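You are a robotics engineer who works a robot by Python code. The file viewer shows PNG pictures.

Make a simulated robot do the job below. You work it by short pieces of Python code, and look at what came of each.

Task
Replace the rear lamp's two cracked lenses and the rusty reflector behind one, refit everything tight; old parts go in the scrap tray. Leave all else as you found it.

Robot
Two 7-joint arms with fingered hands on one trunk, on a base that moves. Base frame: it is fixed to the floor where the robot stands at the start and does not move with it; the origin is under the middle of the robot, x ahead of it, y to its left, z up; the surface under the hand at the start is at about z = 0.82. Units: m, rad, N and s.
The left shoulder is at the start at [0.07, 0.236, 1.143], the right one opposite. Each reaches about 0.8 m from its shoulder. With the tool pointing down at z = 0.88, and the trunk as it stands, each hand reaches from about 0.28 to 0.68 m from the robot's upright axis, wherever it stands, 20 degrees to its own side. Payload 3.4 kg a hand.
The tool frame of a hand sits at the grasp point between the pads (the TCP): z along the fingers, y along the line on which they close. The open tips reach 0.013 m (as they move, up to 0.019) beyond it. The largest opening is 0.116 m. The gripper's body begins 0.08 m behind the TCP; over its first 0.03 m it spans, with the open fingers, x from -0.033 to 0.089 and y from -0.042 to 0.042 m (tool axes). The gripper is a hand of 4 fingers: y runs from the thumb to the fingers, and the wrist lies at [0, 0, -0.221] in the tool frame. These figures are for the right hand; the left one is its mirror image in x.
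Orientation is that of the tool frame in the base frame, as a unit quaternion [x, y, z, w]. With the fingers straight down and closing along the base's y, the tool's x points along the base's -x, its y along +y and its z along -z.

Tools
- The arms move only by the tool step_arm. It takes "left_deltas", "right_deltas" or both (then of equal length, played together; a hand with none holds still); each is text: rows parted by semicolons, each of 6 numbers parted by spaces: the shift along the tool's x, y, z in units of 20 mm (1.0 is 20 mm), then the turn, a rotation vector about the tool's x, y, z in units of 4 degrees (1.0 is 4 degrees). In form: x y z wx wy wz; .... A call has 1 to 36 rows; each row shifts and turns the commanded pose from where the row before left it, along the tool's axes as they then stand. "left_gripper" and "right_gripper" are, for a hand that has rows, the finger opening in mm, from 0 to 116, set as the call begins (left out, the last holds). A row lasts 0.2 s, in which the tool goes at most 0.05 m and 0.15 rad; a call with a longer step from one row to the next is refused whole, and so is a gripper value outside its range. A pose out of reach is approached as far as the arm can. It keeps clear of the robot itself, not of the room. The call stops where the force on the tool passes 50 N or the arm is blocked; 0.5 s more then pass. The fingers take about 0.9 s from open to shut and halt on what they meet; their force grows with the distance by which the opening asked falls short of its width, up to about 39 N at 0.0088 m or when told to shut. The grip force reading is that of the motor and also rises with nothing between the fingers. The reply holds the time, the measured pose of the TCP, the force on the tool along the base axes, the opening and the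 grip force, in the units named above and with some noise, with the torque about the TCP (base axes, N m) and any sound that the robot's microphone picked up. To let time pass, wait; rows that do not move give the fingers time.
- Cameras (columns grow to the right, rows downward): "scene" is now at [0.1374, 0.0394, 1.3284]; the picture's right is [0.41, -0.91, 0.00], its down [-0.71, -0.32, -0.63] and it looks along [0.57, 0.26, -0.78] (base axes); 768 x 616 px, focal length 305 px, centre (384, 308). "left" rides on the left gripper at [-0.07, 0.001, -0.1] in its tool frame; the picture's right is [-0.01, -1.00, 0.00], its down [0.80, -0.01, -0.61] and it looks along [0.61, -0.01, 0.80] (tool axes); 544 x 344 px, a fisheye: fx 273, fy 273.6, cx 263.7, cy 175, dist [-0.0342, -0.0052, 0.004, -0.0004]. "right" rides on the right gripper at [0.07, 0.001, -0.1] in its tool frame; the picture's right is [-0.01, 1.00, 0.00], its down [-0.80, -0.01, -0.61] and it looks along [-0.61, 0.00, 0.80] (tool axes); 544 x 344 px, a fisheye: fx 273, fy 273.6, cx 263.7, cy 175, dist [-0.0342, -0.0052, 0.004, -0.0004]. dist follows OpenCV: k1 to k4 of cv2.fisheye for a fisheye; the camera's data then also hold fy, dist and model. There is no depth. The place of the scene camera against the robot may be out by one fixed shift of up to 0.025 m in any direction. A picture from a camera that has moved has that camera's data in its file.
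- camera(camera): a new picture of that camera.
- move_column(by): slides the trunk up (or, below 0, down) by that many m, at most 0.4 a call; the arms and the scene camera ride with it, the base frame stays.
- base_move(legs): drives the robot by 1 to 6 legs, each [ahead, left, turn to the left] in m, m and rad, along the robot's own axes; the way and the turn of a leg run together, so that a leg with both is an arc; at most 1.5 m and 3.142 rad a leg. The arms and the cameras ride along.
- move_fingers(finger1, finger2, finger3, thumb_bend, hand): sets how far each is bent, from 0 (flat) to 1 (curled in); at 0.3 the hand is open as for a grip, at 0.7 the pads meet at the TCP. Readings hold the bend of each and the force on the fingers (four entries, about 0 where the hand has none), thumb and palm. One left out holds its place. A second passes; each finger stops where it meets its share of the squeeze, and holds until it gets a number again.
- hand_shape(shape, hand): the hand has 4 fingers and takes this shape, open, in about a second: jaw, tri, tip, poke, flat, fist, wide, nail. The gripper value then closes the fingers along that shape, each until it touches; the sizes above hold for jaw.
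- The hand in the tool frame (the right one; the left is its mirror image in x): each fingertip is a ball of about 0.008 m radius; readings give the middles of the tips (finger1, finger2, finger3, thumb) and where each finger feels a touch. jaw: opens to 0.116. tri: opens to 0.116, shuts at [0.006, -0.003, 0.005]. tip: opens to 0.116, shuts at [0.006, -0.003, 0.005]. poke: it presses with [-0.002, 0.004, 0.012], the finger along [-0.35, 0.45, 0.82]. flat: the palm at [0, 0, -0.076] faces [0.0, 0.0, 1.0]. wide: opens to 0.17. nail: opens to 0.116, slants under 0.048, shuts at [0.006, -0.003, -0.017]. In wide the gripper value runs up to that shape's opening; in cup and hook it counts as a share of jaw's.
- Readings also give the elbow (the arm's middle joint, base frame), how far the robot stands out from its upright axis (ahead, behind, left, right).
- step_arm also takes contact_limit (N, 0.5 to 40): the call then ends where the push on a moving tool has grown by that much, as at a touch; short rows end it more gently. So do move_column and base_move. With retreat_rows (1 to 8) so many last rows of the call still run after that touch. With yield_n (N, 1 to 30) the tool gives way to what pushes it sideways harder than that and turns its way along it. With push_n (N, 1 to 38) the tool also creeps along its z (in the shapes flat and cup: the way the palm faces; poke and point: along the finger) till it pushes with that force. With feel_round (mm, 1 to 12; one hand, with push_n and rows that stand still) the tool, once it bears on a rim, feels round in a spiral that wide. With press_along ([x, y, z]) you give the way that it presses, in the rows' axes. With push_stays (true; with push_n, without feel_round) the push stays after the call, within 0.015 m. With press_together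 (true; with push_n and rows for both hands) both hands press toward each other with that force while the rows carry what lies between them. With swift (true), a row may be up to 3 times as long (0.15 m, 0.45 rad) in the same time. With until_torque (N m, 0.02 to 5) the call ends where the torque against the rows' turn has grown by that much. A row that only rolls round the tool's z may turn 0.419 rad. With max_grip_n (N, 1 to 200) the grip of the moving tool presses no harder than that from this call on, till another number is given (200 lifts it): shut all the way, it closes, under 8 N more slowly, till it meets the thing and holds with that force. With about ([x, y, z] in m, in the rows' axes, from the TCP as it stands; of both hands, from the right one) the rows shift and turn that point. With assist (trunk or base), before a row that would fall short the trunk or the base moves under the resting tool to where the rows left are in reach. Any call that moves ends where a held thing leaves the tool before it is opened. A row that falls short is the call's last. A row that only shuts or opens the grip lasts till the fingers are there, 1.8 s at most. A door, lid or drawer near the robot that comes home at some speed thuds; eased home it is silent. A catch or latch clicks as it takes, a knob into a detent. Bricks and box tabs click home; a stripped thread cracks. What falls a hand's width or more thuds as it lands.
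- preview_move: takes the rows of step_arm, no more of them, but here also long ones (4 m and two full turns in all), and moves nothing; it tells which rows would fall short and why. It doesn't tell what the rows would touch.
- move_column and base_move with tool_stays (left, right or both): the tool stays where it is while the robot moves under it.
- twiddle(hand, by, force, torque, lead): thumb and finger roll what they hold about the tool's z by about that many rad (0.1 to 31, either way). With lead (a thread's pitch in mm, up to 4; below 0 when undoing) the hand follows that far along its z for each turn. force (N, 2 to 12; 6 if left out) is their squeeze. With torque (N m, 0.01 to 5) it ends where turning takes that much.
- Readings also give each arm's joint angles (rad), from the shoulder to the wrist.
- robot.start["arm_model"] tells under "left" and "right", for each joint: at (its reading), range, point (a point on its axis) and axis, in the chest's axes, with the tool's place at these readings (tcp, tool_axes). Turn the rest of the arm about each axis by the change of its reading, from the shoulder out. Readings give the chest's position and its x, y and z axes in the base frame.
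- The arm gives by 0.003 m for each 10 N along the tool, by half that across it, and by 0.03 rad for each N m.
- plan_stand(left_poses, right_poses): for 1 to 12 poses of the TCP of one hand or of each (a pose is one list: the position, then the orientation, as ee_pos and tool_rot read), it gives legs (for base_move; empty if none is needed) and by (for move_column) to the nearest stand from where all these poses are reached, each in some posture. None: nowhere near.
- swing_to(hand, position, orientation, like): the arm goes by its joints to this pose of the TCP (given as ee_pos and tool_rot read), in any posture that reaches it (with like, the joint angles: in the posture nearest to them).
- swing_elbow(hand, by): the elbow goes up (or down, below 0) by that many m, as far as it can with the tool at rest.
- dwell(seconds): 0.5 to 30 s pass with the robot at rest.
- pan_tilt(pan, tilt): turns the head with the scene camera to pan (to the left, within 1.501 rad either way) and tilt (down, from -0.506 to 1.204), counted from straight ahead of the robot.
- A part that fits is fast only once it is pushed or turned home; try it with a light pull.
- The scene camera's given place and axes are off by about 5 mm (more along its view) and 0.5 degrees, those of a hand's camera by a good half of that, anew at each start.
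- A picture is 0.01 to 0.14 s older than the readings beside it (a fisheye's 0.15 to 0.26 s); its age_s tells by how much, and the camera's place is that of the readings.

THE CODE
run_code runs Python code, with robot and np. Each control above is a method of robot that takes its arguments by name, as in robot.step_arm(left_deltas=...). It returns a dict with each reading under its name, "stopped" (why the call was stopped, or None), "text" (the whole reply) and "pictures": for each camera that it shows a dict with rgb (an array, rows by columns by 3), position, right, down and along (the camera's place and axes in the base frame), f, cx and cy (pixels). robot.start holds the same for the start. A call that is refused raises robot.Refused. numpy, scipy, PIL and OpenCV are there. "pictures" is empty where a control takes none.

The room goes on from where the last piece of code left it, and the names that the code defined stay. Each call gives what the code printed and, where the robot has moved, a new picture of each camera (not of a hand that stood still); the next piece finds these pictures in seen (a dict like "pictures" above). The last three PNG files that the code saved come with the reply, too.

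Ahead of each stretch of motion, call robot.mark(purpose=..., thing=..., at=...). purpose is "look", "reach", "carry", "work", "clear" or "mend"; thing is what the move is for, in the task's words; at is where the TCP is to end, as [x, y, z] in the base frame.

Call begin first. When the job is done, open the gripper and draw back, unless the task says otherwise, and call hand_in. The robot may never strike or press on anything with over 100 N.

Request:
begin()

```text
The code runs in /workdir/runs/start0.
t: 0.0
left_ee_pos: [0.3873, 0.4179, 1.0988]
left_tool_rot: [0.0, 1.0, -0.001, -0.001]
left_contact_force: [0.2, 0.2, -0.4]
left_moment: [-0.01, 0.01, 0.0]
left_width: 0.1158
left_gripper_force: 0.0
left_shape: jaw
left_bend: [0.3, 0.3, 0.3, 0.3]
left_finger forces: [0.0, 0.1, 0.0, 0.0, 0.0, 0.0]
left_fingertips: [[-0.0186, 0.0658, 0.0044], [0.0188, 0.0664, 0.0048], [0.0194, -0.066, 0.0053], [-0.0188, -0.066, 0.0039]]
left_joint angles: [0.014, 1.958, 0.278, 1.801, -1.121, 1.745, -1.248]
left_elbow: [0.094, 0.486, 1.2553]
right_ee_pos: [0.4716, -0.0476, 1.0222]
right_tool_rot: [0.0, 1.0, 0.0, 0.0]
right_contact_force: [-1.0, 0.1, 0.2]
right_moment: [0.01, -0.02, 0.03]
right_width: 0.1159
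right_gripper_force: 0.0
right_shape: jaw
right_bend: [0.3, 0.3, 0.3, 0.3]
right_finger forces: [0.1, 0.0, 0.0, 0.1, 0.1, 0.2]
right_fingertips: [[0.0187, 0.0659, 0.0055], [-0.0192, 0.0661, 0.0052], [-0.0188, -0.0663, 0.0053], [0.0193, -0.0669, 0.0047]]
right_joint angles: [1.428, 0.302, -1.08, 1.548, 1.408, -2.011, -0.394]
right_elbow: [0.337, -0.2921, 1.1173]
trunk travel left (down, up): [-0.65, 0.29]
robot x, y, heading: [0.0026, -0.0005, 0.001]
stands out: [0.518, 0.263, 0.557, 0.365]
chest position: [0.0017, 0.0011, 1.1444]
chest axes: [[1.0, 0.0, -0.0012], [0.0, 1.0, -0.0006], [0.0012, 0.0006, 1.0]]
head pan, tilt: [0.424, 0.89]
at 0 s; pictures: scene, right, left
```

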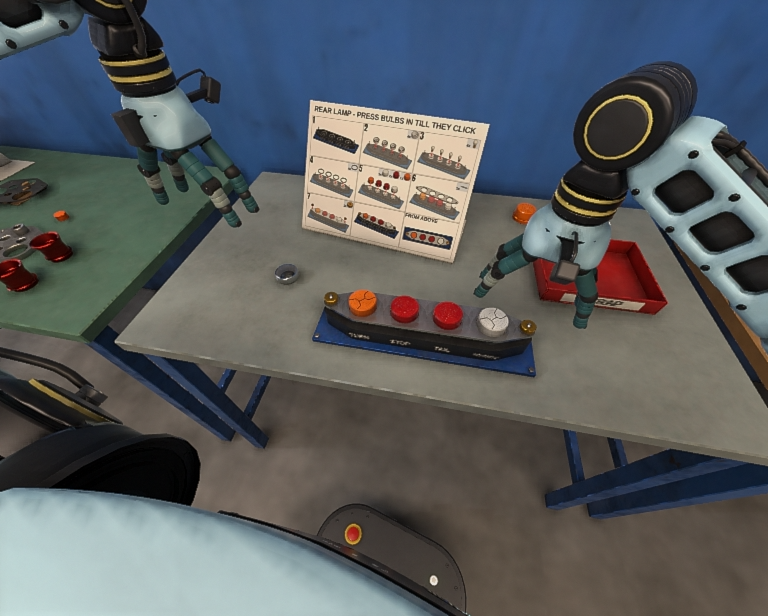

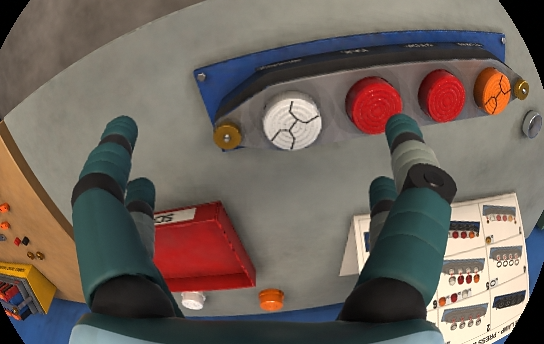

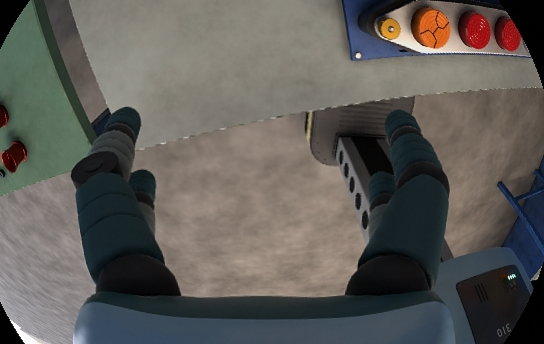

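```python
from PIL import Image
import cv2, os
S=robot.start
print(S.keys())
P=S['pictures']
for k,v in P.items():
    print(k,{a:(b if a!='rgb' else b.shape) for a,b in v.items()})
def crop(pic,box,s,name):
    im=Image.fromarray(pic['rgb'] if isinstance(pic,dict) else pic).crop(box)
    im=im.resize((int(im.width*s),int(im.height*s)),Image.LANCZOS); im.save(name); return name
crop(P['scene'],(290,90,500,270),6,'a.png')
crop(P['scene'],(260,240,560,390),4.5,'b.png')
crop(P['right'],(150,0,544,344),3.5,'c.png')
print(S['arm_model'])
```

```text
dict_keys(['stopped', 'text', 't', 'left_ee_pos', 'left_tool_rot', 'left_contact_force', 'left_moment', 'left_width', 'left_gripper_force', 'left_shape', 'left_bend', 'left_finger forces', 'left_fingertips', 'left_joint angles', 'left_elbow', 'right_ee_pos', 'right_tool_rot', 'right_contact_force', 'right_moment', 'right_width', 'right_gripper_force', 'right_shape', 'right_bend', 'right_finger forces', 'right_fingertips', 'right_joint angles', 'right_elbow', 'trunk travel left (down, up)', 'robot x, y, heading', 'stands out', 'chest position', 'chest axes', 'head pan, tilt', 'pictures', 'arm_model'])
scene {'position': array([0.1374, 0.0394, 1.3284]), 'right': array([ 4.109e-01, -9.117e-01,  1.000e-04]), 'down': array([-0.709 , -0.3196, -0.6286]), 'along': array([ 0.5731,  0.2582, -0.7777]), 'f': 305.2, 'cx': 384.0, 'cy': 308.0, 'age_s': 0.024, 'rgb': (616, 768, 3)}
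right {'position': array([ 0.4024, -0.0464,  1.1224]), 'right': array([7.6e-03, 1.0e+00, 1.0e-04]), 'down': array([ 0.7958, -0.0062,  0.6056]), 'along': array([ 0.6055, -0.0045, -0.7958]), 'f': 273.0, 'cx': 263.7, 'cy': 175.0, 'fy': 273.6, 'dist': array([-0.0342, -0.0052,  0.004 , -0.0004]), 'model': 'fisheye', 'age_s': 0.192, 'rgb': (344, 544, 3)}
left {'position': array([0.4585, 0.4179, 1.1984]), 'right': array([ 8.9e-03, -1.0e+00,  5.0e-04]), 'down': array([-0.7942, -0.0068,  0.6076]), 'along': array([-0.6076, -0.0059, -0.7942]), 'f': 273.0, 'cx': 263.7, 'cy': 175.0, 'fy': 273.6, 'dist': array([-0.0342, -0.0052,  0.004 , -0.0004]), 'model': 'fisheye', 'age_s': 0.24, 'rgb': (344, 544, 3)}
{'left': {'at': [0.01379, 1.95808, 0.27698, 1.80135, -1.12102, 1.74463, -1.24878], 'range': [[-1.15192, 2.96706], [-0.40143, 2.56563], [-2.56563, 2.56563], [0.03491, 2.51327], [-2.86234, 2.86234], [-2.00713, 2.00713], [-3.00197, 3.00197]], 'point': [[0.0686, 0.1685, -0.0009], [0.0686, 0.2354, -0.0008], [0.0681, 0.3113, 0.0302], [0.0945, 0.4856, 0.1103], [0.1913, 0.4804, 0.1395], [0.3841, 0.4159, 0.1755], [0.3841, 0.416, 0.1205]], 'axis': [[0.0, -1.0, -0.0006], [0.9999, 0.0, 0.0151], [0.0057, -0.9257, -0.3783], [0.2869, 0.3639, -0.8861], [-0.9339, 0.3123, -0.1741], [0.3169, 0.9484, 0.0014], [-0.0015, -0.001, 1.0]], 'slides': [False, False, False, False, False, False, False], 'tcp': [0.3844, 0.4162, -0.0459], 'tool_axes': [[-1.0, 0.0004, -0.0015], [0.0004, 1.0, 0.001], [0.0015, 0.001, -1.0]]}, 'right': {'at': [1.4282, 0.30124, -1.08106, 1.54793, 1.40831, -2.01027, -0.39514], 'range': [[-1.15192, 2.96706], [-0.40143, 2.56563], [-2.56563, 2.56563], [0.03491, 2.51327], [-2.86234, 2.86234], [-2.00713, 2.00713], [-3.00197, 3.00197]], 'point': [[0.0686, -0.1699, -0.0011], [0.0686, -0.2368, -0.0011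], [0.1462, -0.2612, -0.0122], [0.3365, -0.2938, -0.0257], [0.3971, -0.2217, 0.0116], [0.4687, -0.0493, 0.0995], [0.4688, -0.0493, 0.0445]], 'axis': [[0.0, -1.0, -0.0006], [-0.1409, 0.0006, -0.99], [0.9454, -0.2966, -0.1348], [-0.0139, -0.4498, 0.893], [0.347, 0.8354, 0.4262], [0.9231, -0.3844, 0.0019], [0.0021, 0.0, -1.0]], 'slides': [False, False, False, False, False, False, False], 'tcp': [0.4692, -0.0493, -0.1219], 'tool_axes': [[-1.0, -0.0006, -0.0021], [-0.0006, 1.0, 0.0], [0.0021, 0.0, -1.0]]}}
at 0 s; pictures: a.png, b.png, c.png
```

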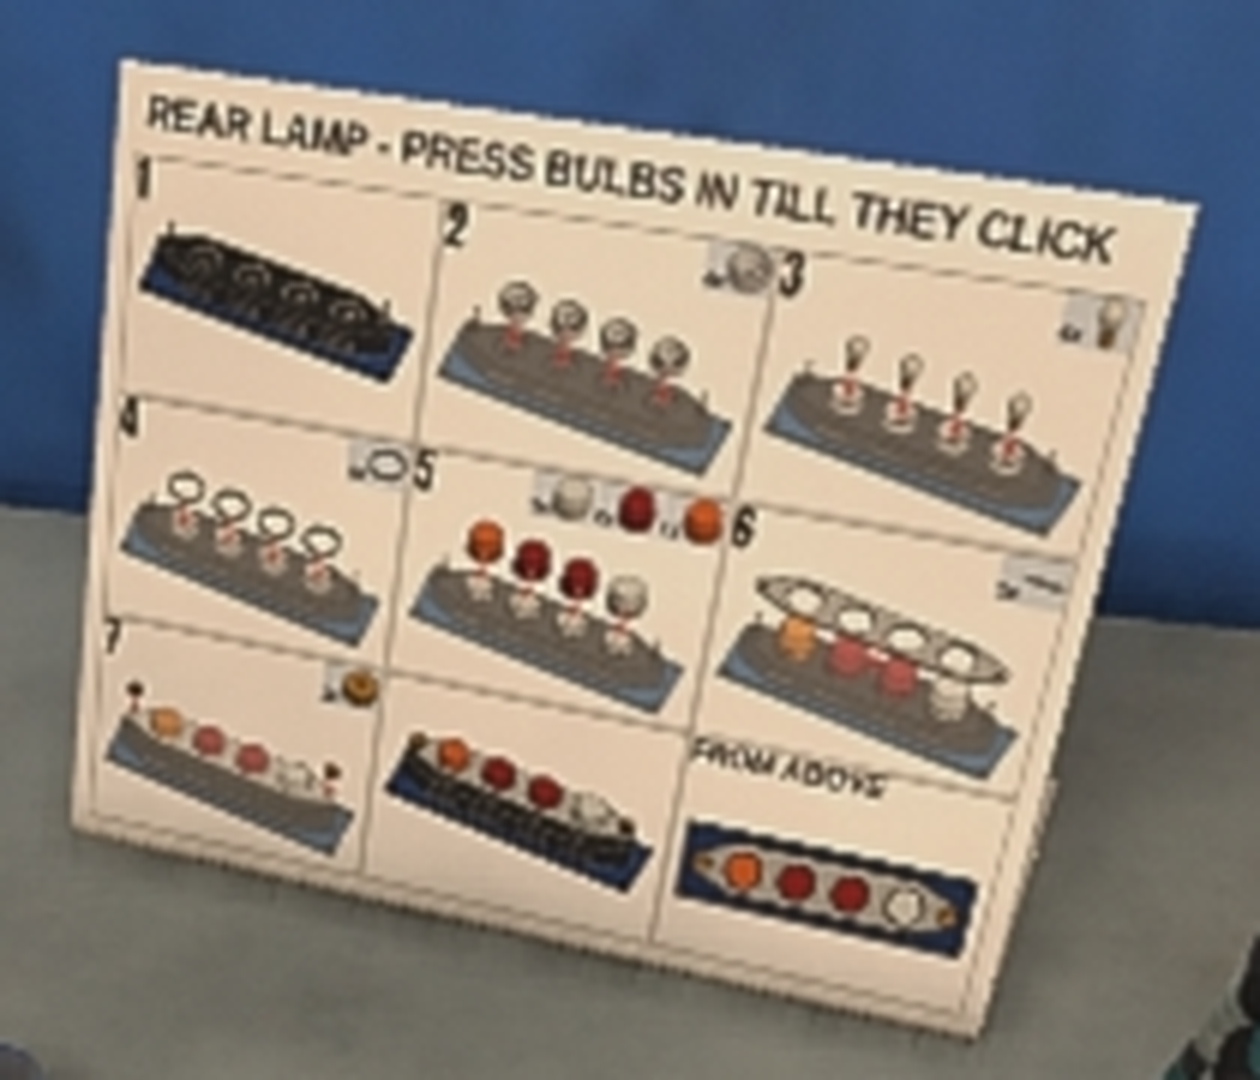

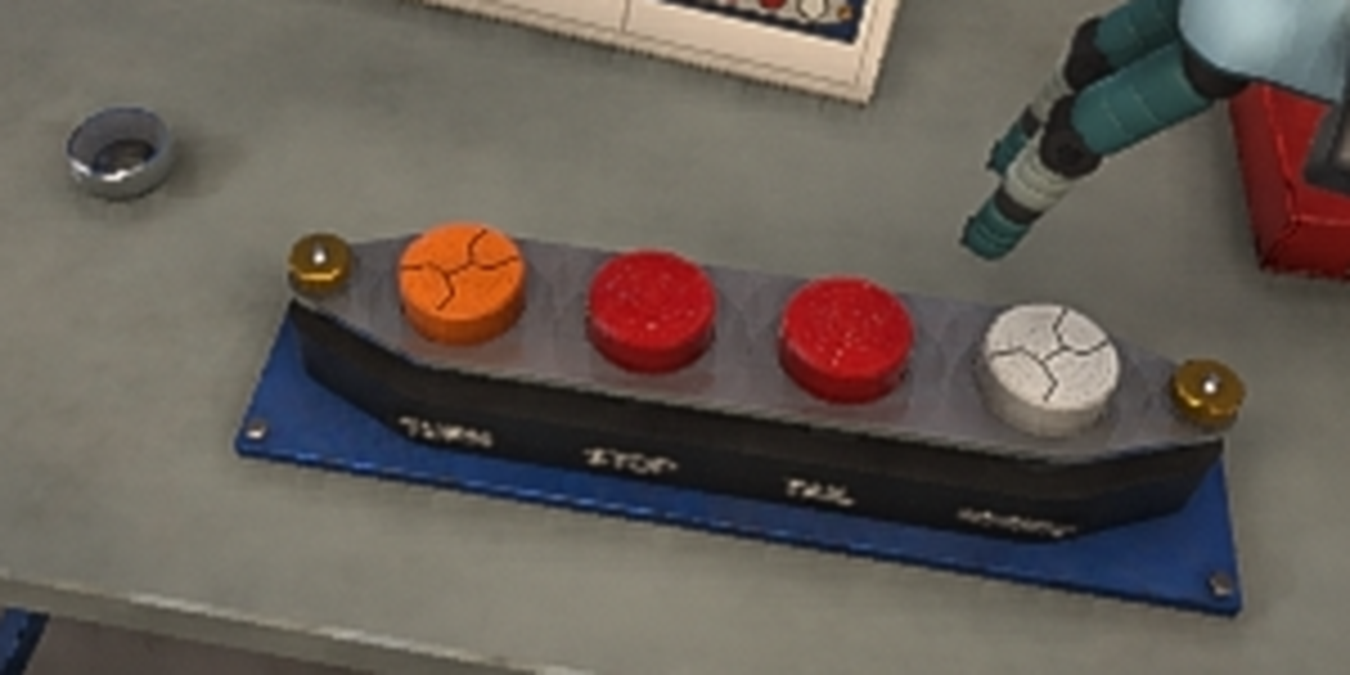

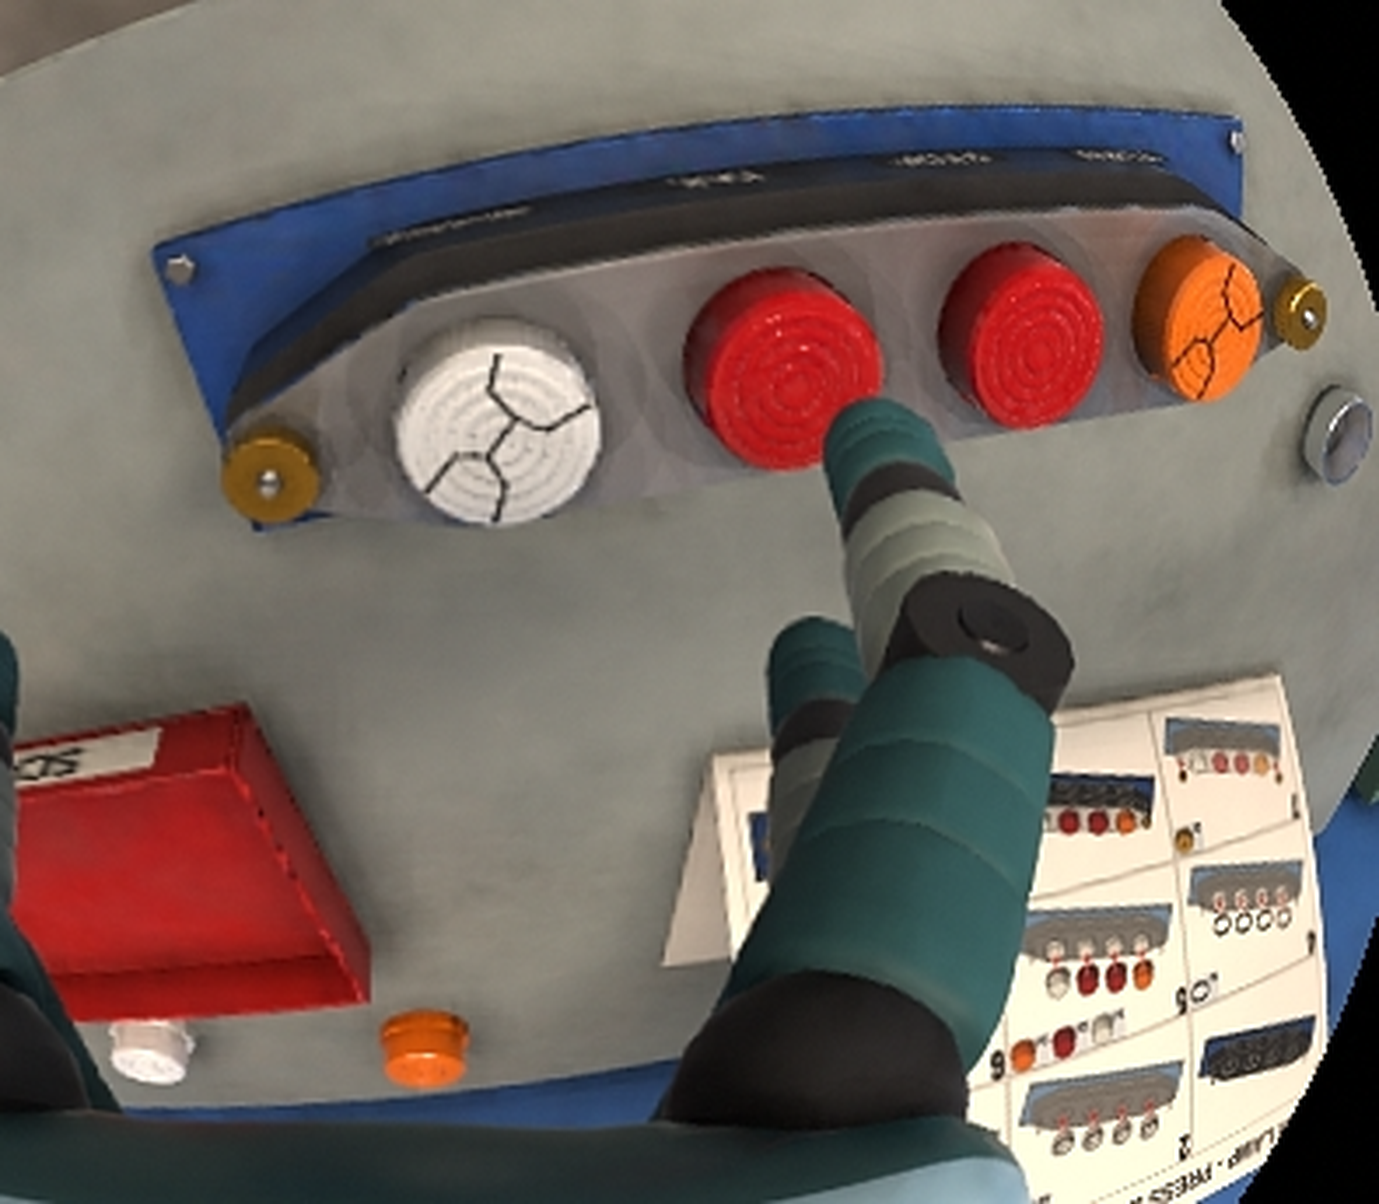

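```python
from scipy.spatial.transform import Rotation as Rot
from scipy.optimize import least_squares
np.set_printoptions(precision=4,suppress=True,linewidth=150)
def getpic(cam,n=1):
    ims=[]
    for i in range(n):
        r=robot.camera(camera=cam)
        p=r['pictures'][cam]; ims.append(p['rgb'].astype(float))
    p=dict(p); p['rgb']=np.clip(np.mean(ims,0)+.5,0,255).astype(np.uint8)
    return p
def ray(p,u,v):
    if p.get('model')=='fisheye':
        x=(u-p['cx'])/p['f']; y=(v-p['cy'])/p['fy']; td=np.hypot(x,y); k=p['dist']; t=td
        for i in range(20):
            t=td/(1+k[0]*t**2+k[1]*t**4+k[2]*t**6+k[3]*t**8)
        s=np.sin(t)/max(td,1e-9); d=np.array([x*s,y*s,np.cos(t)])
    else:
        d=np.array([(u-p['cx'])/p['f'],(v-p['cy'])/p['f'],1.]); d/=np.linalg.norm(d)
    return d[0]*np.array(p['right'])+d[1]*np.array(p['down'])+d[2]*np.array(p['along'])
def proj(p,X):
    X=np.atleast_2d(X)-p['position']
    x=X@p['right'];y=X@p['down'];z=X@p['along']
    if p.get('model')=='fisheye':
        r=np.hypot(x,y);t=np.arctan2(r,z);k=p['dist']
        td=t*(1+k[0]*t**2+k[1]*t**4+k[2]*t**6+k[3]*t**8);s=td/np.maximum(r,1e-9)
        return np.stack([p['cx']+p['f']*x*s,p['cy']+p['fy']*y*s],-1).squeeze()
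    return np.stack([p['cx']+p['f']*x/z,p['cy']+p['f']*y/z],-1).squeeze()
def onz(p,u,v,z):
    d=ray(p,u,v); return p['position']+d*(z-p['position'][2])/d[2]
def tri(*obs):
    A=np.zeros((3,3));b=np.zeros(3)
    for p,u,v in obs:
        d=ray(p,u,v);M=np.eye(3)-np.outer(d,d);A+=M;b+=M@p['position']
    X=np.linalg.solve(A,b)
    return X,[np.round(proj(p,X)-[u,v],1) for p,u,v in obs]
def ortho(p,x0,x1,y0,y1,z,res=0.0005,name=None,grid=0.02):
    # top view: up = +x, left = +y
    xs=np.arange(x1,x0,-res);ys=np.arange(y1,y0,-res)
    X,Y=np.meshgrid(xs,ys,indexing='ij')
    uv=proj(p,np.stack([X.ravel(),Y.ravel(),np.full(X.size,z)],-1)).reshape(X.shape+(2,)).astype(np.float32)
    im=cv2.remap(p['rgb'],uv[...,0],uv[...,1],cv2.INTER_CUBIC)
    im=np.ascontiguousarray(im)
    if grid:
        for x in np.arange(np.ceil(x0/grid)*grid,x1,grid):
            r=int(round((x1-x)/res)); cv2.line(im,(0,r),(10,r),(255,255,0),1); cv2.putText(im,'%.3f'%x,(12,r+4),0,0.35,(255,255,0),1)
        for y in np.arange(np.ceil(y0/grid)*grid,y1,grid):
            c=int(round((y1-y)/res)); cv2.line(im,(c,0),(c,10),(255,255,0),1); cv2.putText(im,'%.2f'%y,(c-14,22),0,0.35,(255,255,0),1)
    if name: Image.fromarray(im).save(name)
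    return im
s0=getpic('scene',8); r0=getpic('right',8); l0=getpic('left',8)
crop(s0,(290,90,500,270),6,'a.png')
crop(l0,(330,0,544,90),6,'b.png')
crop(s0,(480,170,700,340),5,'c.png')
print(s0['position'],r0['position'],l0['position'])
```

```text
[0.1374 0.0394 1.3284] [ 0.4024 -0.0464  1.1224] [0.4585 0.4179 1.1984]
at 0 s; pictures: a.png, b.png, c.png
```

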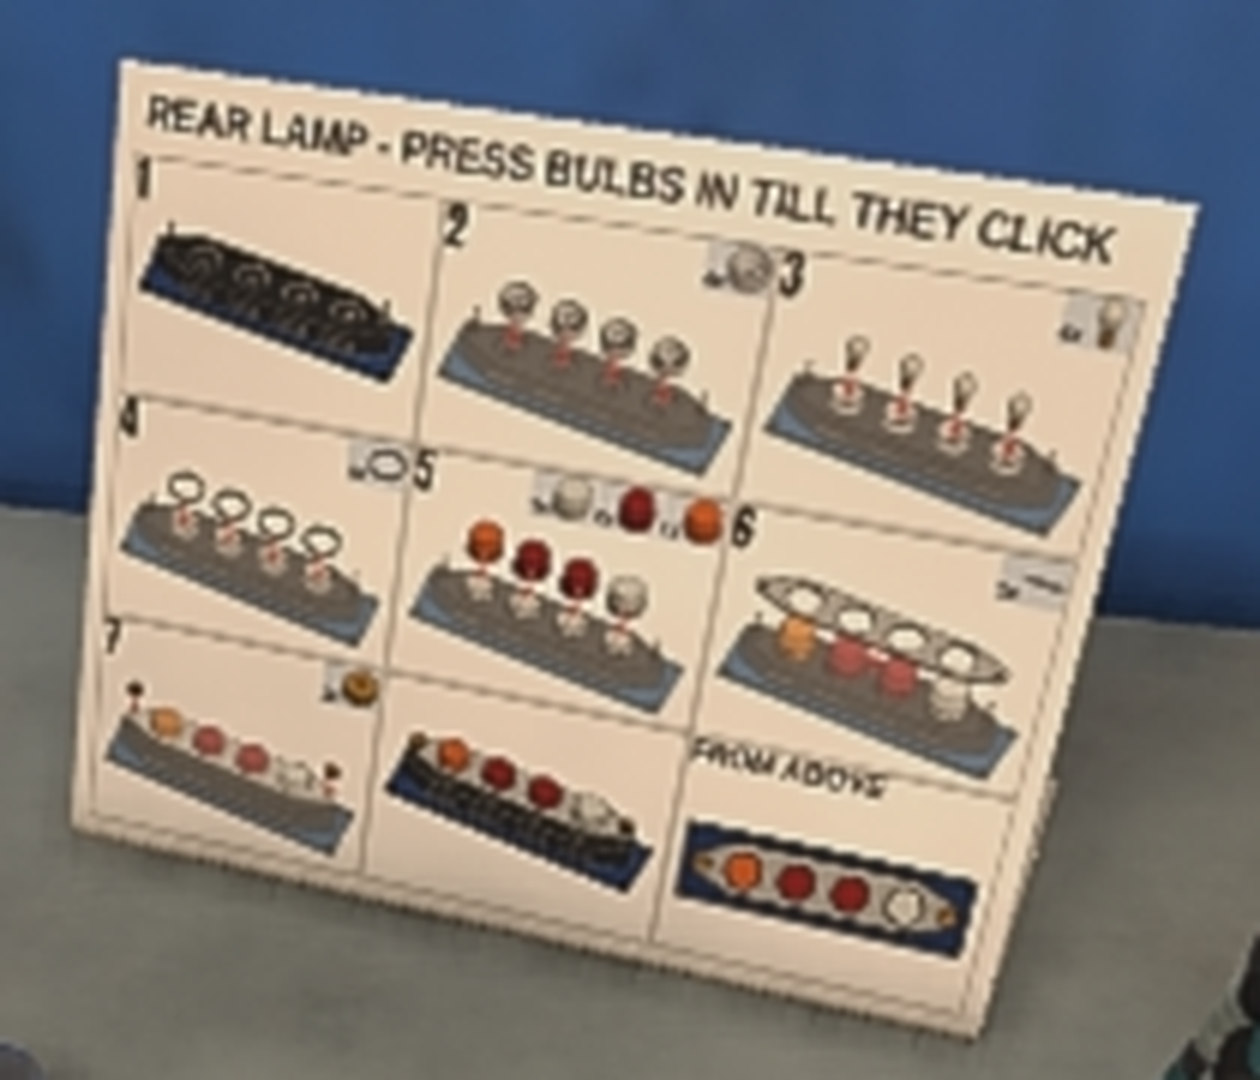

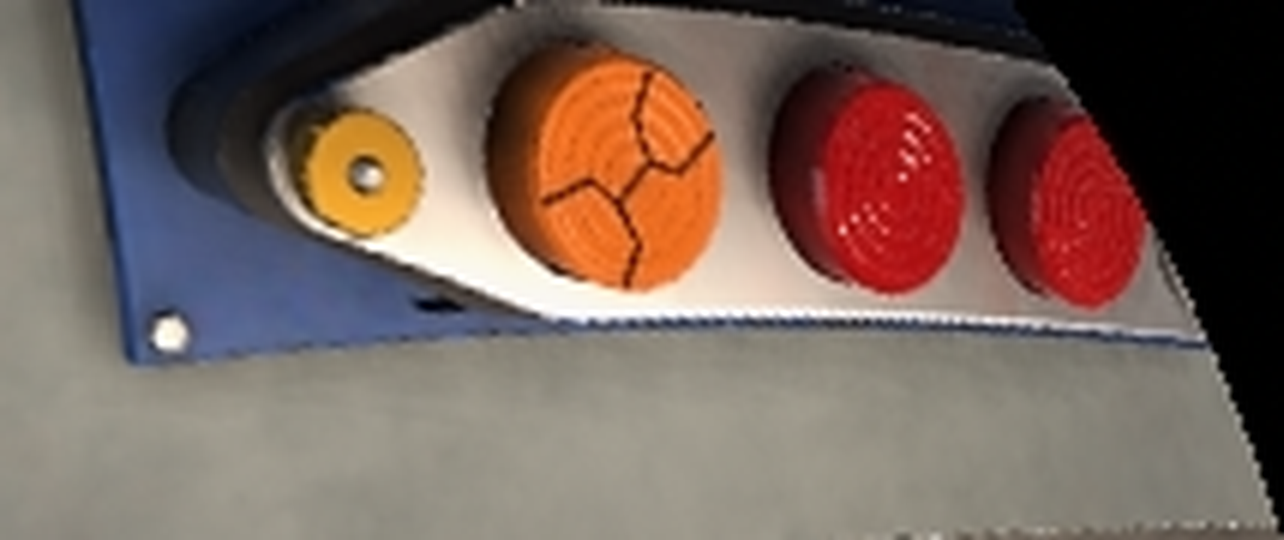

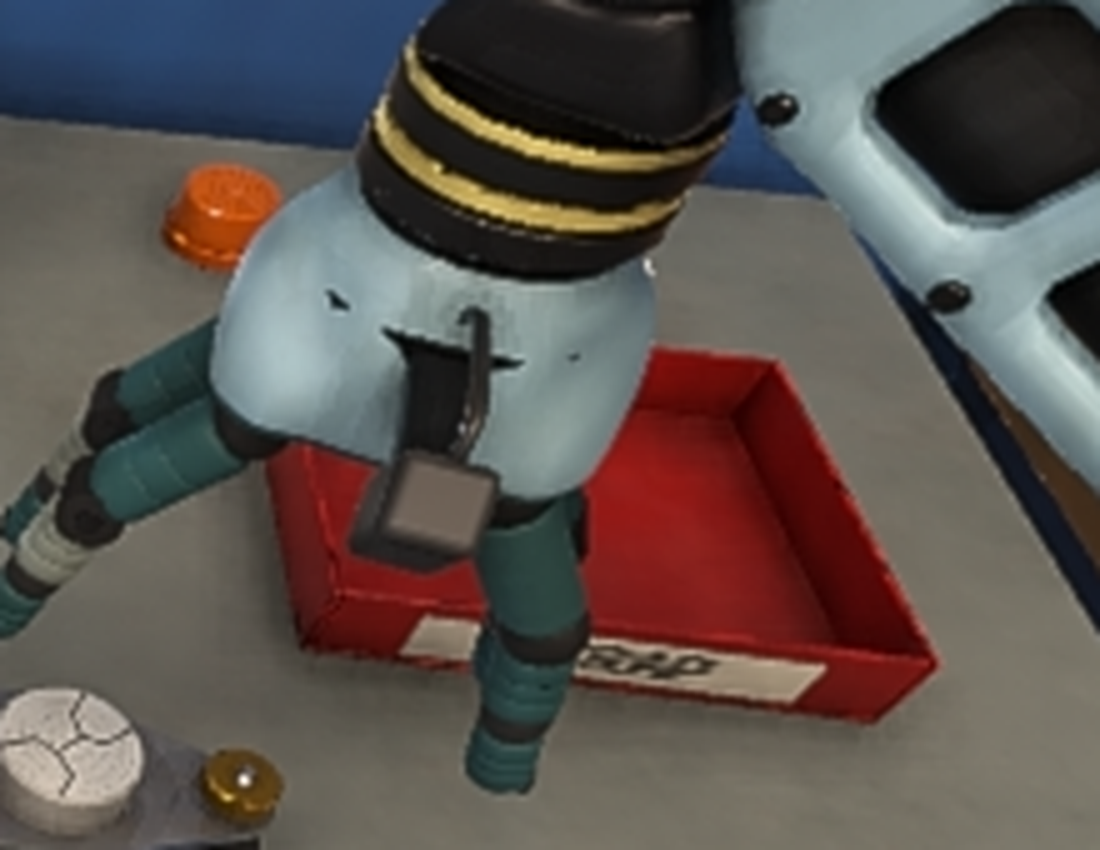

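```python
def sc(U,V): return (s0,260+U/4.5,240+V/4.5)
def rc(U,V): return (r0,150+U/3.5,V/3.5)
def lc(U,V): return (l0,330+U/6,V/6)
print('Lstud',tri(sc(319,256),rc(1310,317),lc(367,174)), tri(rc(1310,317),lc(367,174)))
print('Rstud',tri(sc(1210,384),rc(268,484)))
print('orange',tri(sc(463,267),rc(1215,335),lc(632,170)),tri(rc(1215,335),lc(632,170)))
print('red1',tri(sc(652,296),rc(1034,348),lc(889,187)),tri(rc(1034,348),lc(889,187)))
print('red2',tri(sc(847,325),rc(793,382),lc(1088,212)),tri(rc(793,382),lc(1088,212)))
print('white',tri(sc(1053,353),rc(500,435)))
print('boltL',tri(sc(257,430),rc(1236,141),lc(169,333)),tri(rc(1236,141),lc(169,333)))
print('boltR',tri(sc(1220,583),rc(180,268)))
print('cornerL',tri(sc(236,447),rc(1242,118),lc(131,362)))
print('cornerR',tri(sc(1240,610),rc(152,245)))
print('refl',tri(sc(120,147),rc(1343,436)))
print('new orange',tri((s0,480+230/5,170+192/5),rc(424,1066)))
print('tray corner top',tri((s0,480+337/5,170+595/5),rc(232,768)))
for nm,c in [('new white',rc(149,1062)),('tray far-left',rc(369,1000))]:
    print(nm,onz(*c,0.845),onz(*c,0.86))
ortho(s0,0.2,0.95,-0.45,0.65,0.82,0.001,'a.png',0.05)
ortho(r0,0.3,0.9,-0.35,0.45,0.82,0.0007,'b.png',0.05);
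```

```text
Lstud (array([0.4388, 0.2776, 0.9026]), [array([ 2.7, -0.9]), array([ 1.3, -1.4]), array([-2.7,  0.3])]) (array([0.4405, 0.2744, 0.9033]), [array([ 0.1, -0.5]), array([ 0.1, -0.5])])
Rstud (array([ 0.5476, -0.0785,  0.8684]), [array([4.9, 2.2]), array([8.3, 1.2])])
orange (array([0.455 , 0.2184, 0.9059]), [array([ 3.2, -0.5]), array([ 2.6, -1.8]), array([-2.6, -0.9])]) (array([0.4564, 0.2141, 0.9061]), [array([ 0.4, -1.2]), array([ 0.3, -1.1])])
red1 (array([0.4732, 0.1414, 0.9033]), [array([4.1, 0.3]), array([ 5. , -1.5]), array([-2.3, -1.6])]) (array([0.474 , 0.1354, 0.9028]), [array([ 0.4, -1.7]), array([ 0.5, -1. ])])
red2 (array([0.4914, 0.0641, 0.9033]), [array([5.3, 0.5]), array([ 7.4, -2. ]), array([-1.8, -1.7])]) (array([0.4923, 0.057 , 0.9028]), [array([ 0.4, -1.9]), array([ 0.5, -0.8])])
white (array([ 0.5327, -0.012 ,  0.8699]), [array([2.1, 2.6]), array([4.8, 3.2])])
boltL (array([0.3879, 0.2894, 0.8339]), [array([ 2.5, -0.1]), array([ 1.4, -0.7]), array([-2. ,  0.1])]) (array([0.3891, 0.2865, 0.834 ]), [array([ 0.1, -0.5]), array([ 0.1, -0.5])])
boltR (array([ 0.4882, -0.1077,  0.8245]), [array([5.9, 1.7]), array([ 8.6, -0.5])])
cornerL (array([0.378 , 0.2958, 0.8296]), [array([2. , 0.1]), array([1. , 0.1]), array([-1.6,  0.6])])
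cornerR (array([ 0.479 , -0.1162,  0.8253]), [array([5.9, 1.5]), array([ 8.5, -0.9])])
refl (array([0.5096, 0.4549, 0.8299]), [array([-0. , -0.6]), array([-0.2, -0.7])])
new orange (array([ 1.0575, -0.0248,  0.8057]), [array([ 3.3, -1.3]), array([ 2.8, -2.1])])
tray corner top (array([ 0.831 , -0.1437,  0.7171]), [array([3.7, 0.9]), array([ 4.1, -0.1])])
new white [ 0.9977 -0.2212  0.845 ] [ 0.9655 -0.2117  0.86  ]
tray far-left [ 0.8945 -0.0669  0.845 ] [ 0.8679 -0.0658  0.86  ]
at 0 s; pictures: a.png, b.png
```

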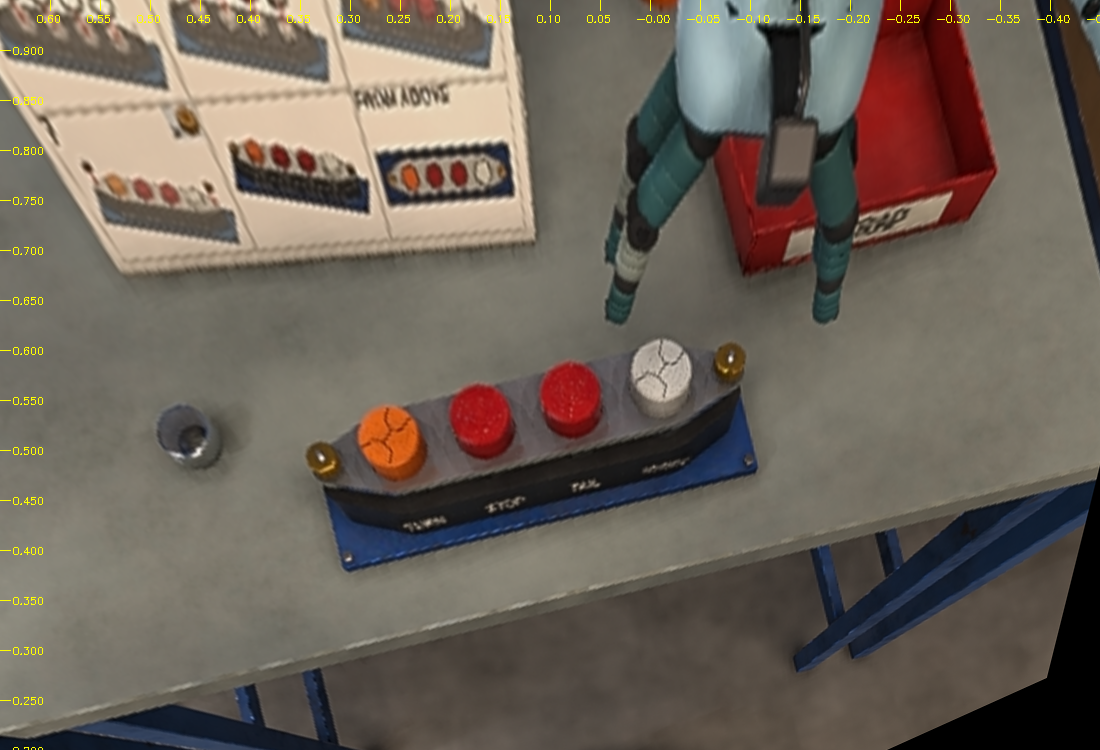

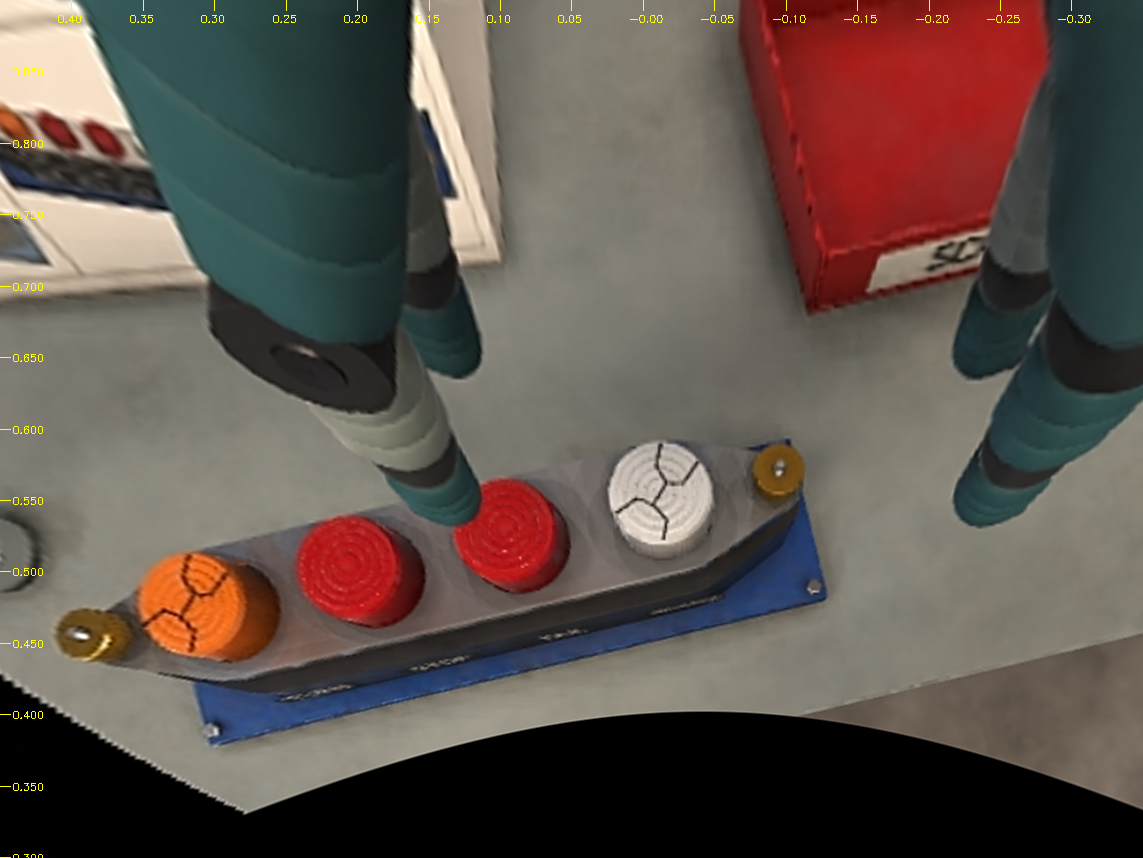

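```python
def adj(p,dt,dr):
    q=dict(p);R=Rot.from_rotvec(dr).as_matrix()
    q['position']=np.array(p['position'])+dt
    for k in('right','down','along'): q[k]=R@np.array(p[k])
    return q
obs={'Lstud':[sc(319,256),rc(1310,317),lc(367,174)],'Rstud':[sc(1210,384),rc(268,484)],
'or':[sc(463,267),rc(1215,335),lc(632,170)],'r1':[sc(652,296),rc(1034,348),lc(889,187)],'r2':[sc(847,325),rc(793,382),lc(1088,212)],
'wh':[sc(1053,353),rc(500,435)],'bL':[sc(257,430),rc(1236,141),lc(169,333)],'bR':[sc(1220,583),rc(180,268)],
'cL':[sc(236,447),rc(1242,118),lc(131,362)],'cR':[sc(1240,610),rc(152,245)],'refl':[sc(120,147),rc(1343,436)],
'no':[(s0,480+230/5,170+192/5),rc(424,1066)],'tc':[(s0,480+337/5,170+595/5),rc(232,768)],'tb':[(s0,480+303/5,170+648/5),rc(246,704)],
'card':[(s0,290+975/6,90+1040/6),rc(712,754)],'card2':[(s0,290+72/6,90+828/6),rc(1279,675)]}
names=list(obs);X0=np.array([tri(*obs[n])[0] for n in names])
def res(v):
    cams={id(s0):adj(s0,v[0:3],v[3:6]),id(r0):adj(r0,v[6:9],v[9:12]),id(l0):adj(l0,v[12:15],v[15:18])}
    X=v[18:].reshape(-1,3);r=[]
    for n,x in zip(names,X):
        for p,u,w in obs[n]: r+=list((proj(cams[id(p)],x)-[u,w])/0.5)
    r+=list(v[0:3]/0.015)+list(v[3:6]/0.007)+list(v[6:9]/0.002)+list(v[9:12]/0.004)+list(v[12:15]/0.002)+list(v[15:18]/0.004)
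    g=lambda n:X[names.index(n)]
    r+=[(g(a)[2]-g(b)[2])/0.0005 for a,b in[('Lstud','Rstud'),('or','r1'),('r1','r2'),('r2','wh'),('bL','bR'),('cL','cR'),('card','tb'),('card2','tb')]]
    return np.array(r)
sol=least_squares(res,np.r_[np.zeros(18),X0.ravel()])
v=sol.x;print(v[:18].reshape(-1,3),np.sqrt(np.mean(sol.fun**2)))
for n,x in zip(names,v[18:].reshape(-1,3)):print(n,x)
s0c=adj(s0,v[0:3],v[3:6]);r0c=adj(r0,v[6:9],v[9:12]);l0c=adj(l0,v[12:15],v[15:18])
SC_DT,SC_DR=v[0:3].copy(),v[3:6].copy()
print('new white',onz(r0c,*rc(149,1062)[1:],0.85),'new orange',onz(r0c,*rc(424,1066)[1:],0.85),onz(s0c,480+230/5,170+192/5,0.85))
crop(l0,(280,80,544,344),4,'a.png')
crop(r0,(160,270,310,325),8,'b.png')
ortho(s0c,-0.2,1.2,-0.7,0.9,0.0,0.0015,'c.png',0.1);
```

```text
[[-0.0034 -0.0179  0.0115]
 [ 0.0022  0.0021 -0.0018]
 [-0.0007  0.0008 -0.0019]
 [-0.0045 -0.001   0.    ]
 [ 0.0008 -0.0005  0.0017]
 [-0.0033 -0.0004  0.0017]] 0.48973808174729333
Lstud [0.4405 0.2712 0.9015]
Rstud [ 0.5256 -0.0819  0.9014]
or [0.4565 0.2109 0.9049]
r1 [0.474  0.1325 0.9045]
r2 [0.4921 0.0552 0.9045]
wh [ 0.5104 -0.0218  0.9046]
bL [0.389  0.2835 0.8324]
bR [ 0.4849 -0.1159  0.8324]
cL [0.3791 0.2901 0.8277]
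cR [ 0.478  -0.1257  0.8277]
refl [0.5072 0.4399 0.8361]
no [ 1.0162 -0.0336  0.8299]
tc [ 0.7305 -0.1285  0.8109]
tb [ 0.6769 -0.1141  0.8235]
card [0.7113 0.0969 0.8235]
card2 [0.6806 0.5163 0.8235]
new white [ 0.9852 -0.2181  0.85  ] new orange [ 0.9736 -0.0344  0.85  ] [ 0.9816 -0.0316  0.85  ]
at 0 s; pictures: a.png, b.png, c.png
```

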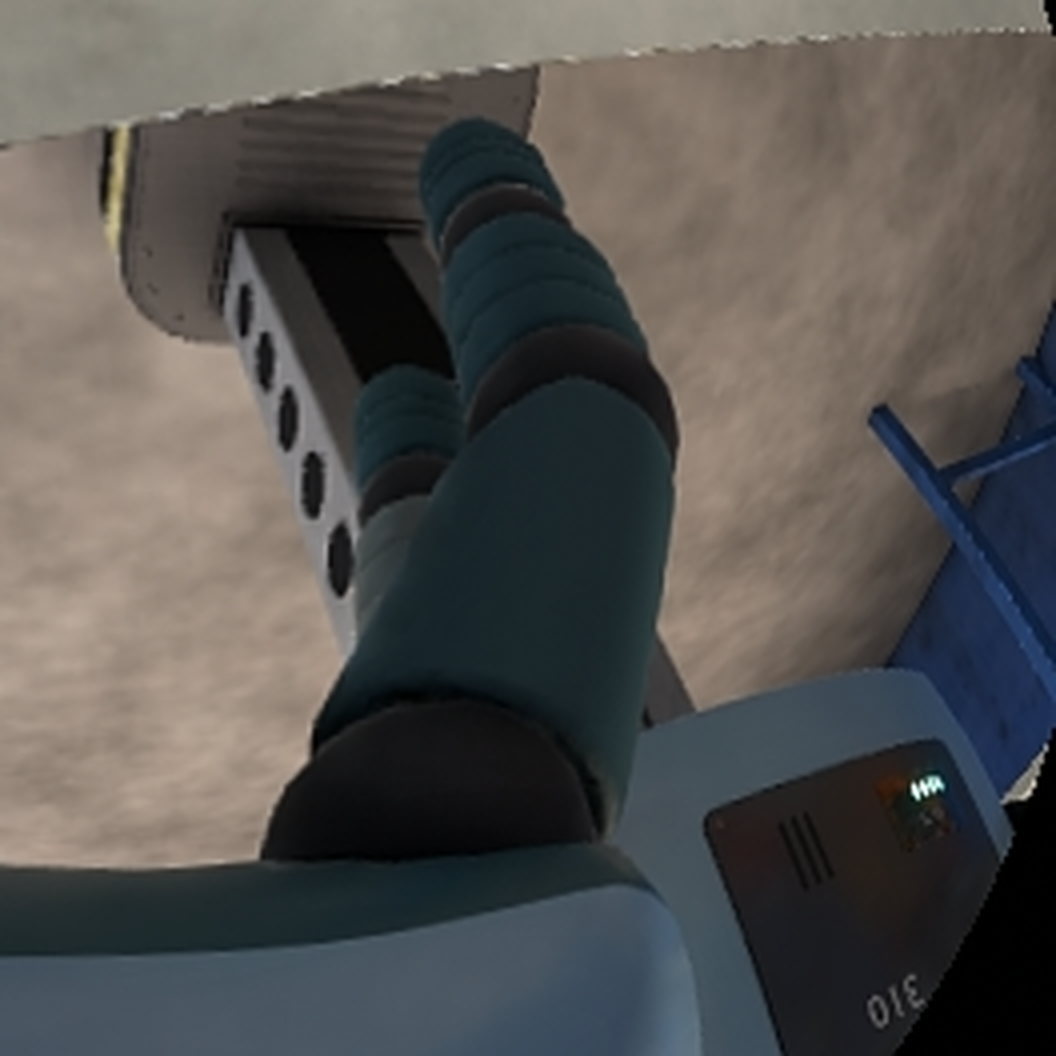

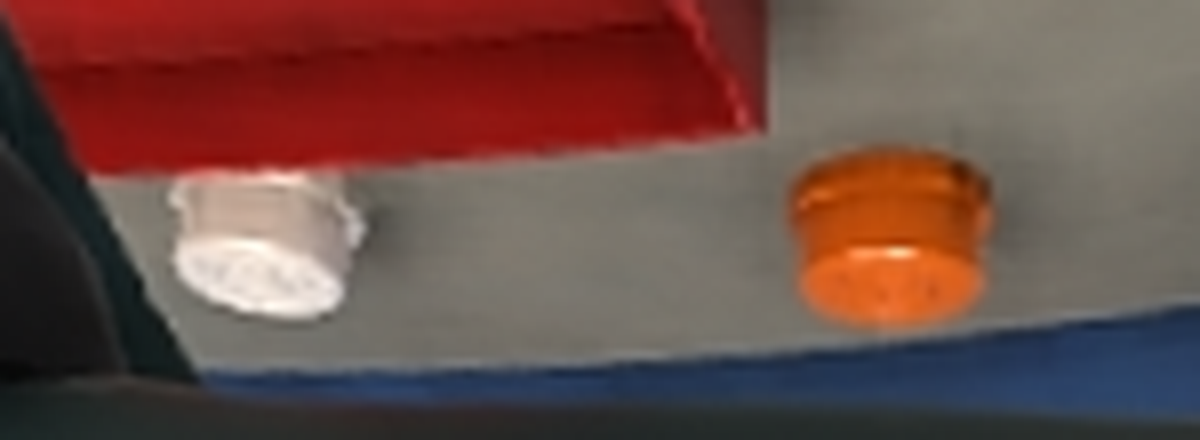

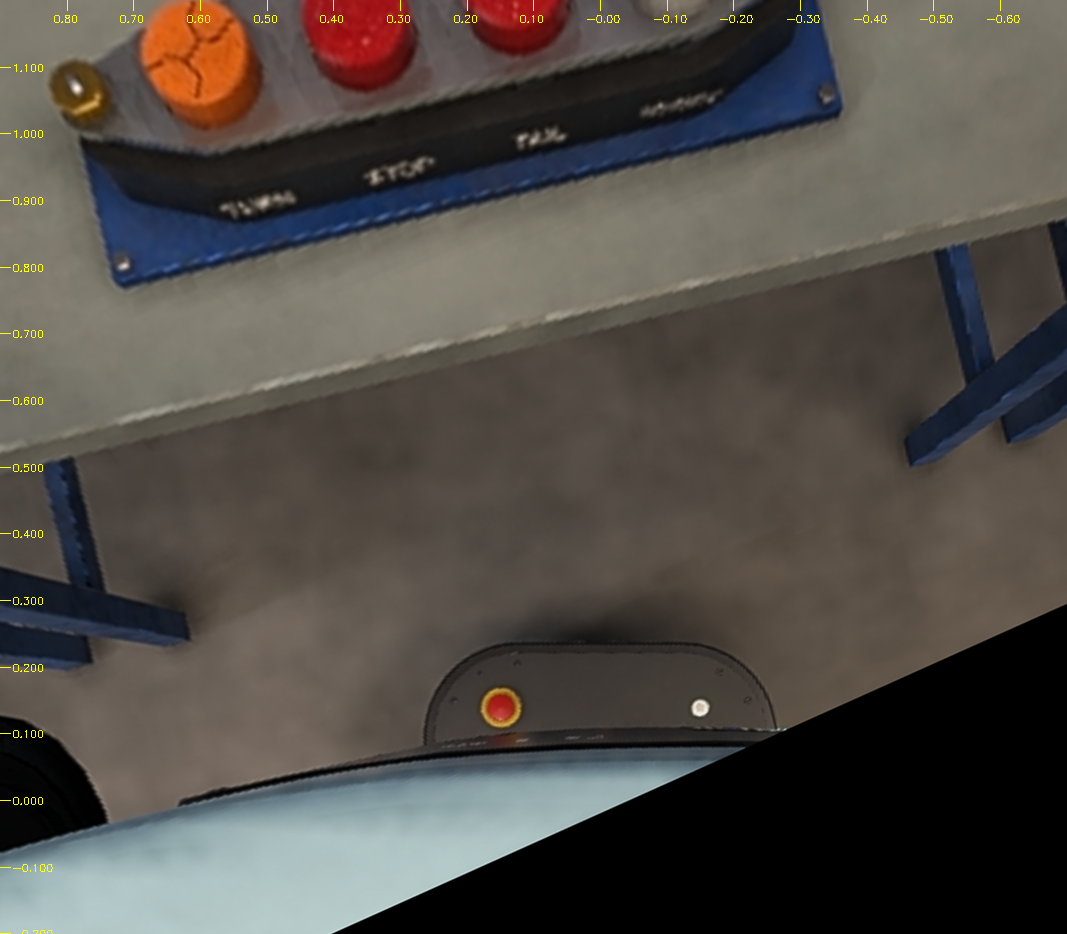

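```python
A=np.array([0.7113,0.0969,0.8235]);B=np.array([0.6806,0.5163,0.8235])
e=(B-A)/np.linalg.norm(B-A);nn=np.array([e[1],-e[0],0])
f=lambda v:np.r_[proj(s0c,A+v[0]*nn+[0,0,v[1]])-[290+1198/6,90+205/6],proj(s0c,B+v[0]*nn+[0,0,v[1]])-[290+122/6,90+60/6]]
so=least_squares(f,[0.1,0.25]);print('card top',so.x,so.fun,A+so.x[0]*nn+[0,0,so.x[1]])
for z in (0.86,0.87,0.88):
    print(z,[onz(s0c,480+U/5,170+V/5,z)[:2] for U,V in[(337,595),(937,663),(778,358)]], onz(r0c,*rc(232,768)[1:],z)[:2])
print([onz(s0c,480+U/5,170+V/5,0.823)[:2] for U,V in[(303,648),(873,722),(733,415)]])
def Rdown(a):  # tool y at angle a (deg) in base, z down
    a=np.radians(a);y=np.array([np.cos(a),np.sin(a),0]);z=np.array([0,0,-1.]);return np.stack([np.cross(y,z),y,z],1)
def quat(R):return Rot.from_matrix(R).as_quat().tolist()
def pose(p,a):return list(map(float,p))+quat(Rdown(a))
def ps(**k):
    r=robot.plan_stand(**k);print(r['text'] if isinstance(r,dict) else r)
ps(right_poses=[pose([0.98,-0.033,0.84],90)])
ps(right_poses=[pose([0.985,-0.218,0.84],90)])
ps(right_poses=[pose([0.985,-0.218,0.84],90)],left_poses=[pose([0.98,-0.033,0.84],-90)])
ps(right_poses=[pose([0.985,-0.218,0.84],90),pose([0.98,-0.033,0.84],90),pose([0.51,-0.022,0.9],13.5),pose([0.4565,0.211,0.9],13.5)])
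ps(right_poses=[pose([0.74,-0.18,0.86],90),pose([0.51,-0.022,0.9],13.5),pose([0.4565,0.211,0.9],13.5)])
ps(left_poses=[pose([0.74,-0.18,0.86],-90),pose([0.507,0.44,0.84],13.5),pose([0.4565,0.211,0.9],13.5)])
```

```text
card top [0.1506 0.2613] [-0.4643 -0.3587  0.0139  0.2647] [0.8615 0.1079 1.0848]
0.86 [array([ 0.6752, -0.1145]), array([ 0.7353, -0.3418]), array([ 0.9268, -0.2947])] [ 0.6783 -0.1154]
0.87 [array([ 0.6639, -0.1117]), array([ 0.7228, -0.3343]), array([ 0.9103, -0.2882])] [ 0.6677 -0.1127]
0.88 [array([ 0.6526, -0.1088]), array([ 0.7102, -0.3267]), array([ 0.8938, -0.2816])] [ 0.6571 -0.1101]
[array([ 0.6774, -0.1145]), array([ 0.7329, -0.341 ]), array([ 0.9281, -0.2955])]
legs: [[0.375, 0.0, 0.0], [0.0, 0.0, 0.524]]
by: 0.0
legs: [[0.375, 0.0, 0.0], [0.0, 0.0, 0.524]]
by: 0.0
legs: None
by: None
legs: [[0.3, -0.075, 0.0], [0.0, 0.0, 0.524]]
by: -0.1
legs: [[0.225, 0.075, 0.0]]
by: 0.0
legs: [[0.15, -0.15, 0.0], [0.0, 0.0, -0.524]]
by: -0.1
at 0 s; pictures: scene
```

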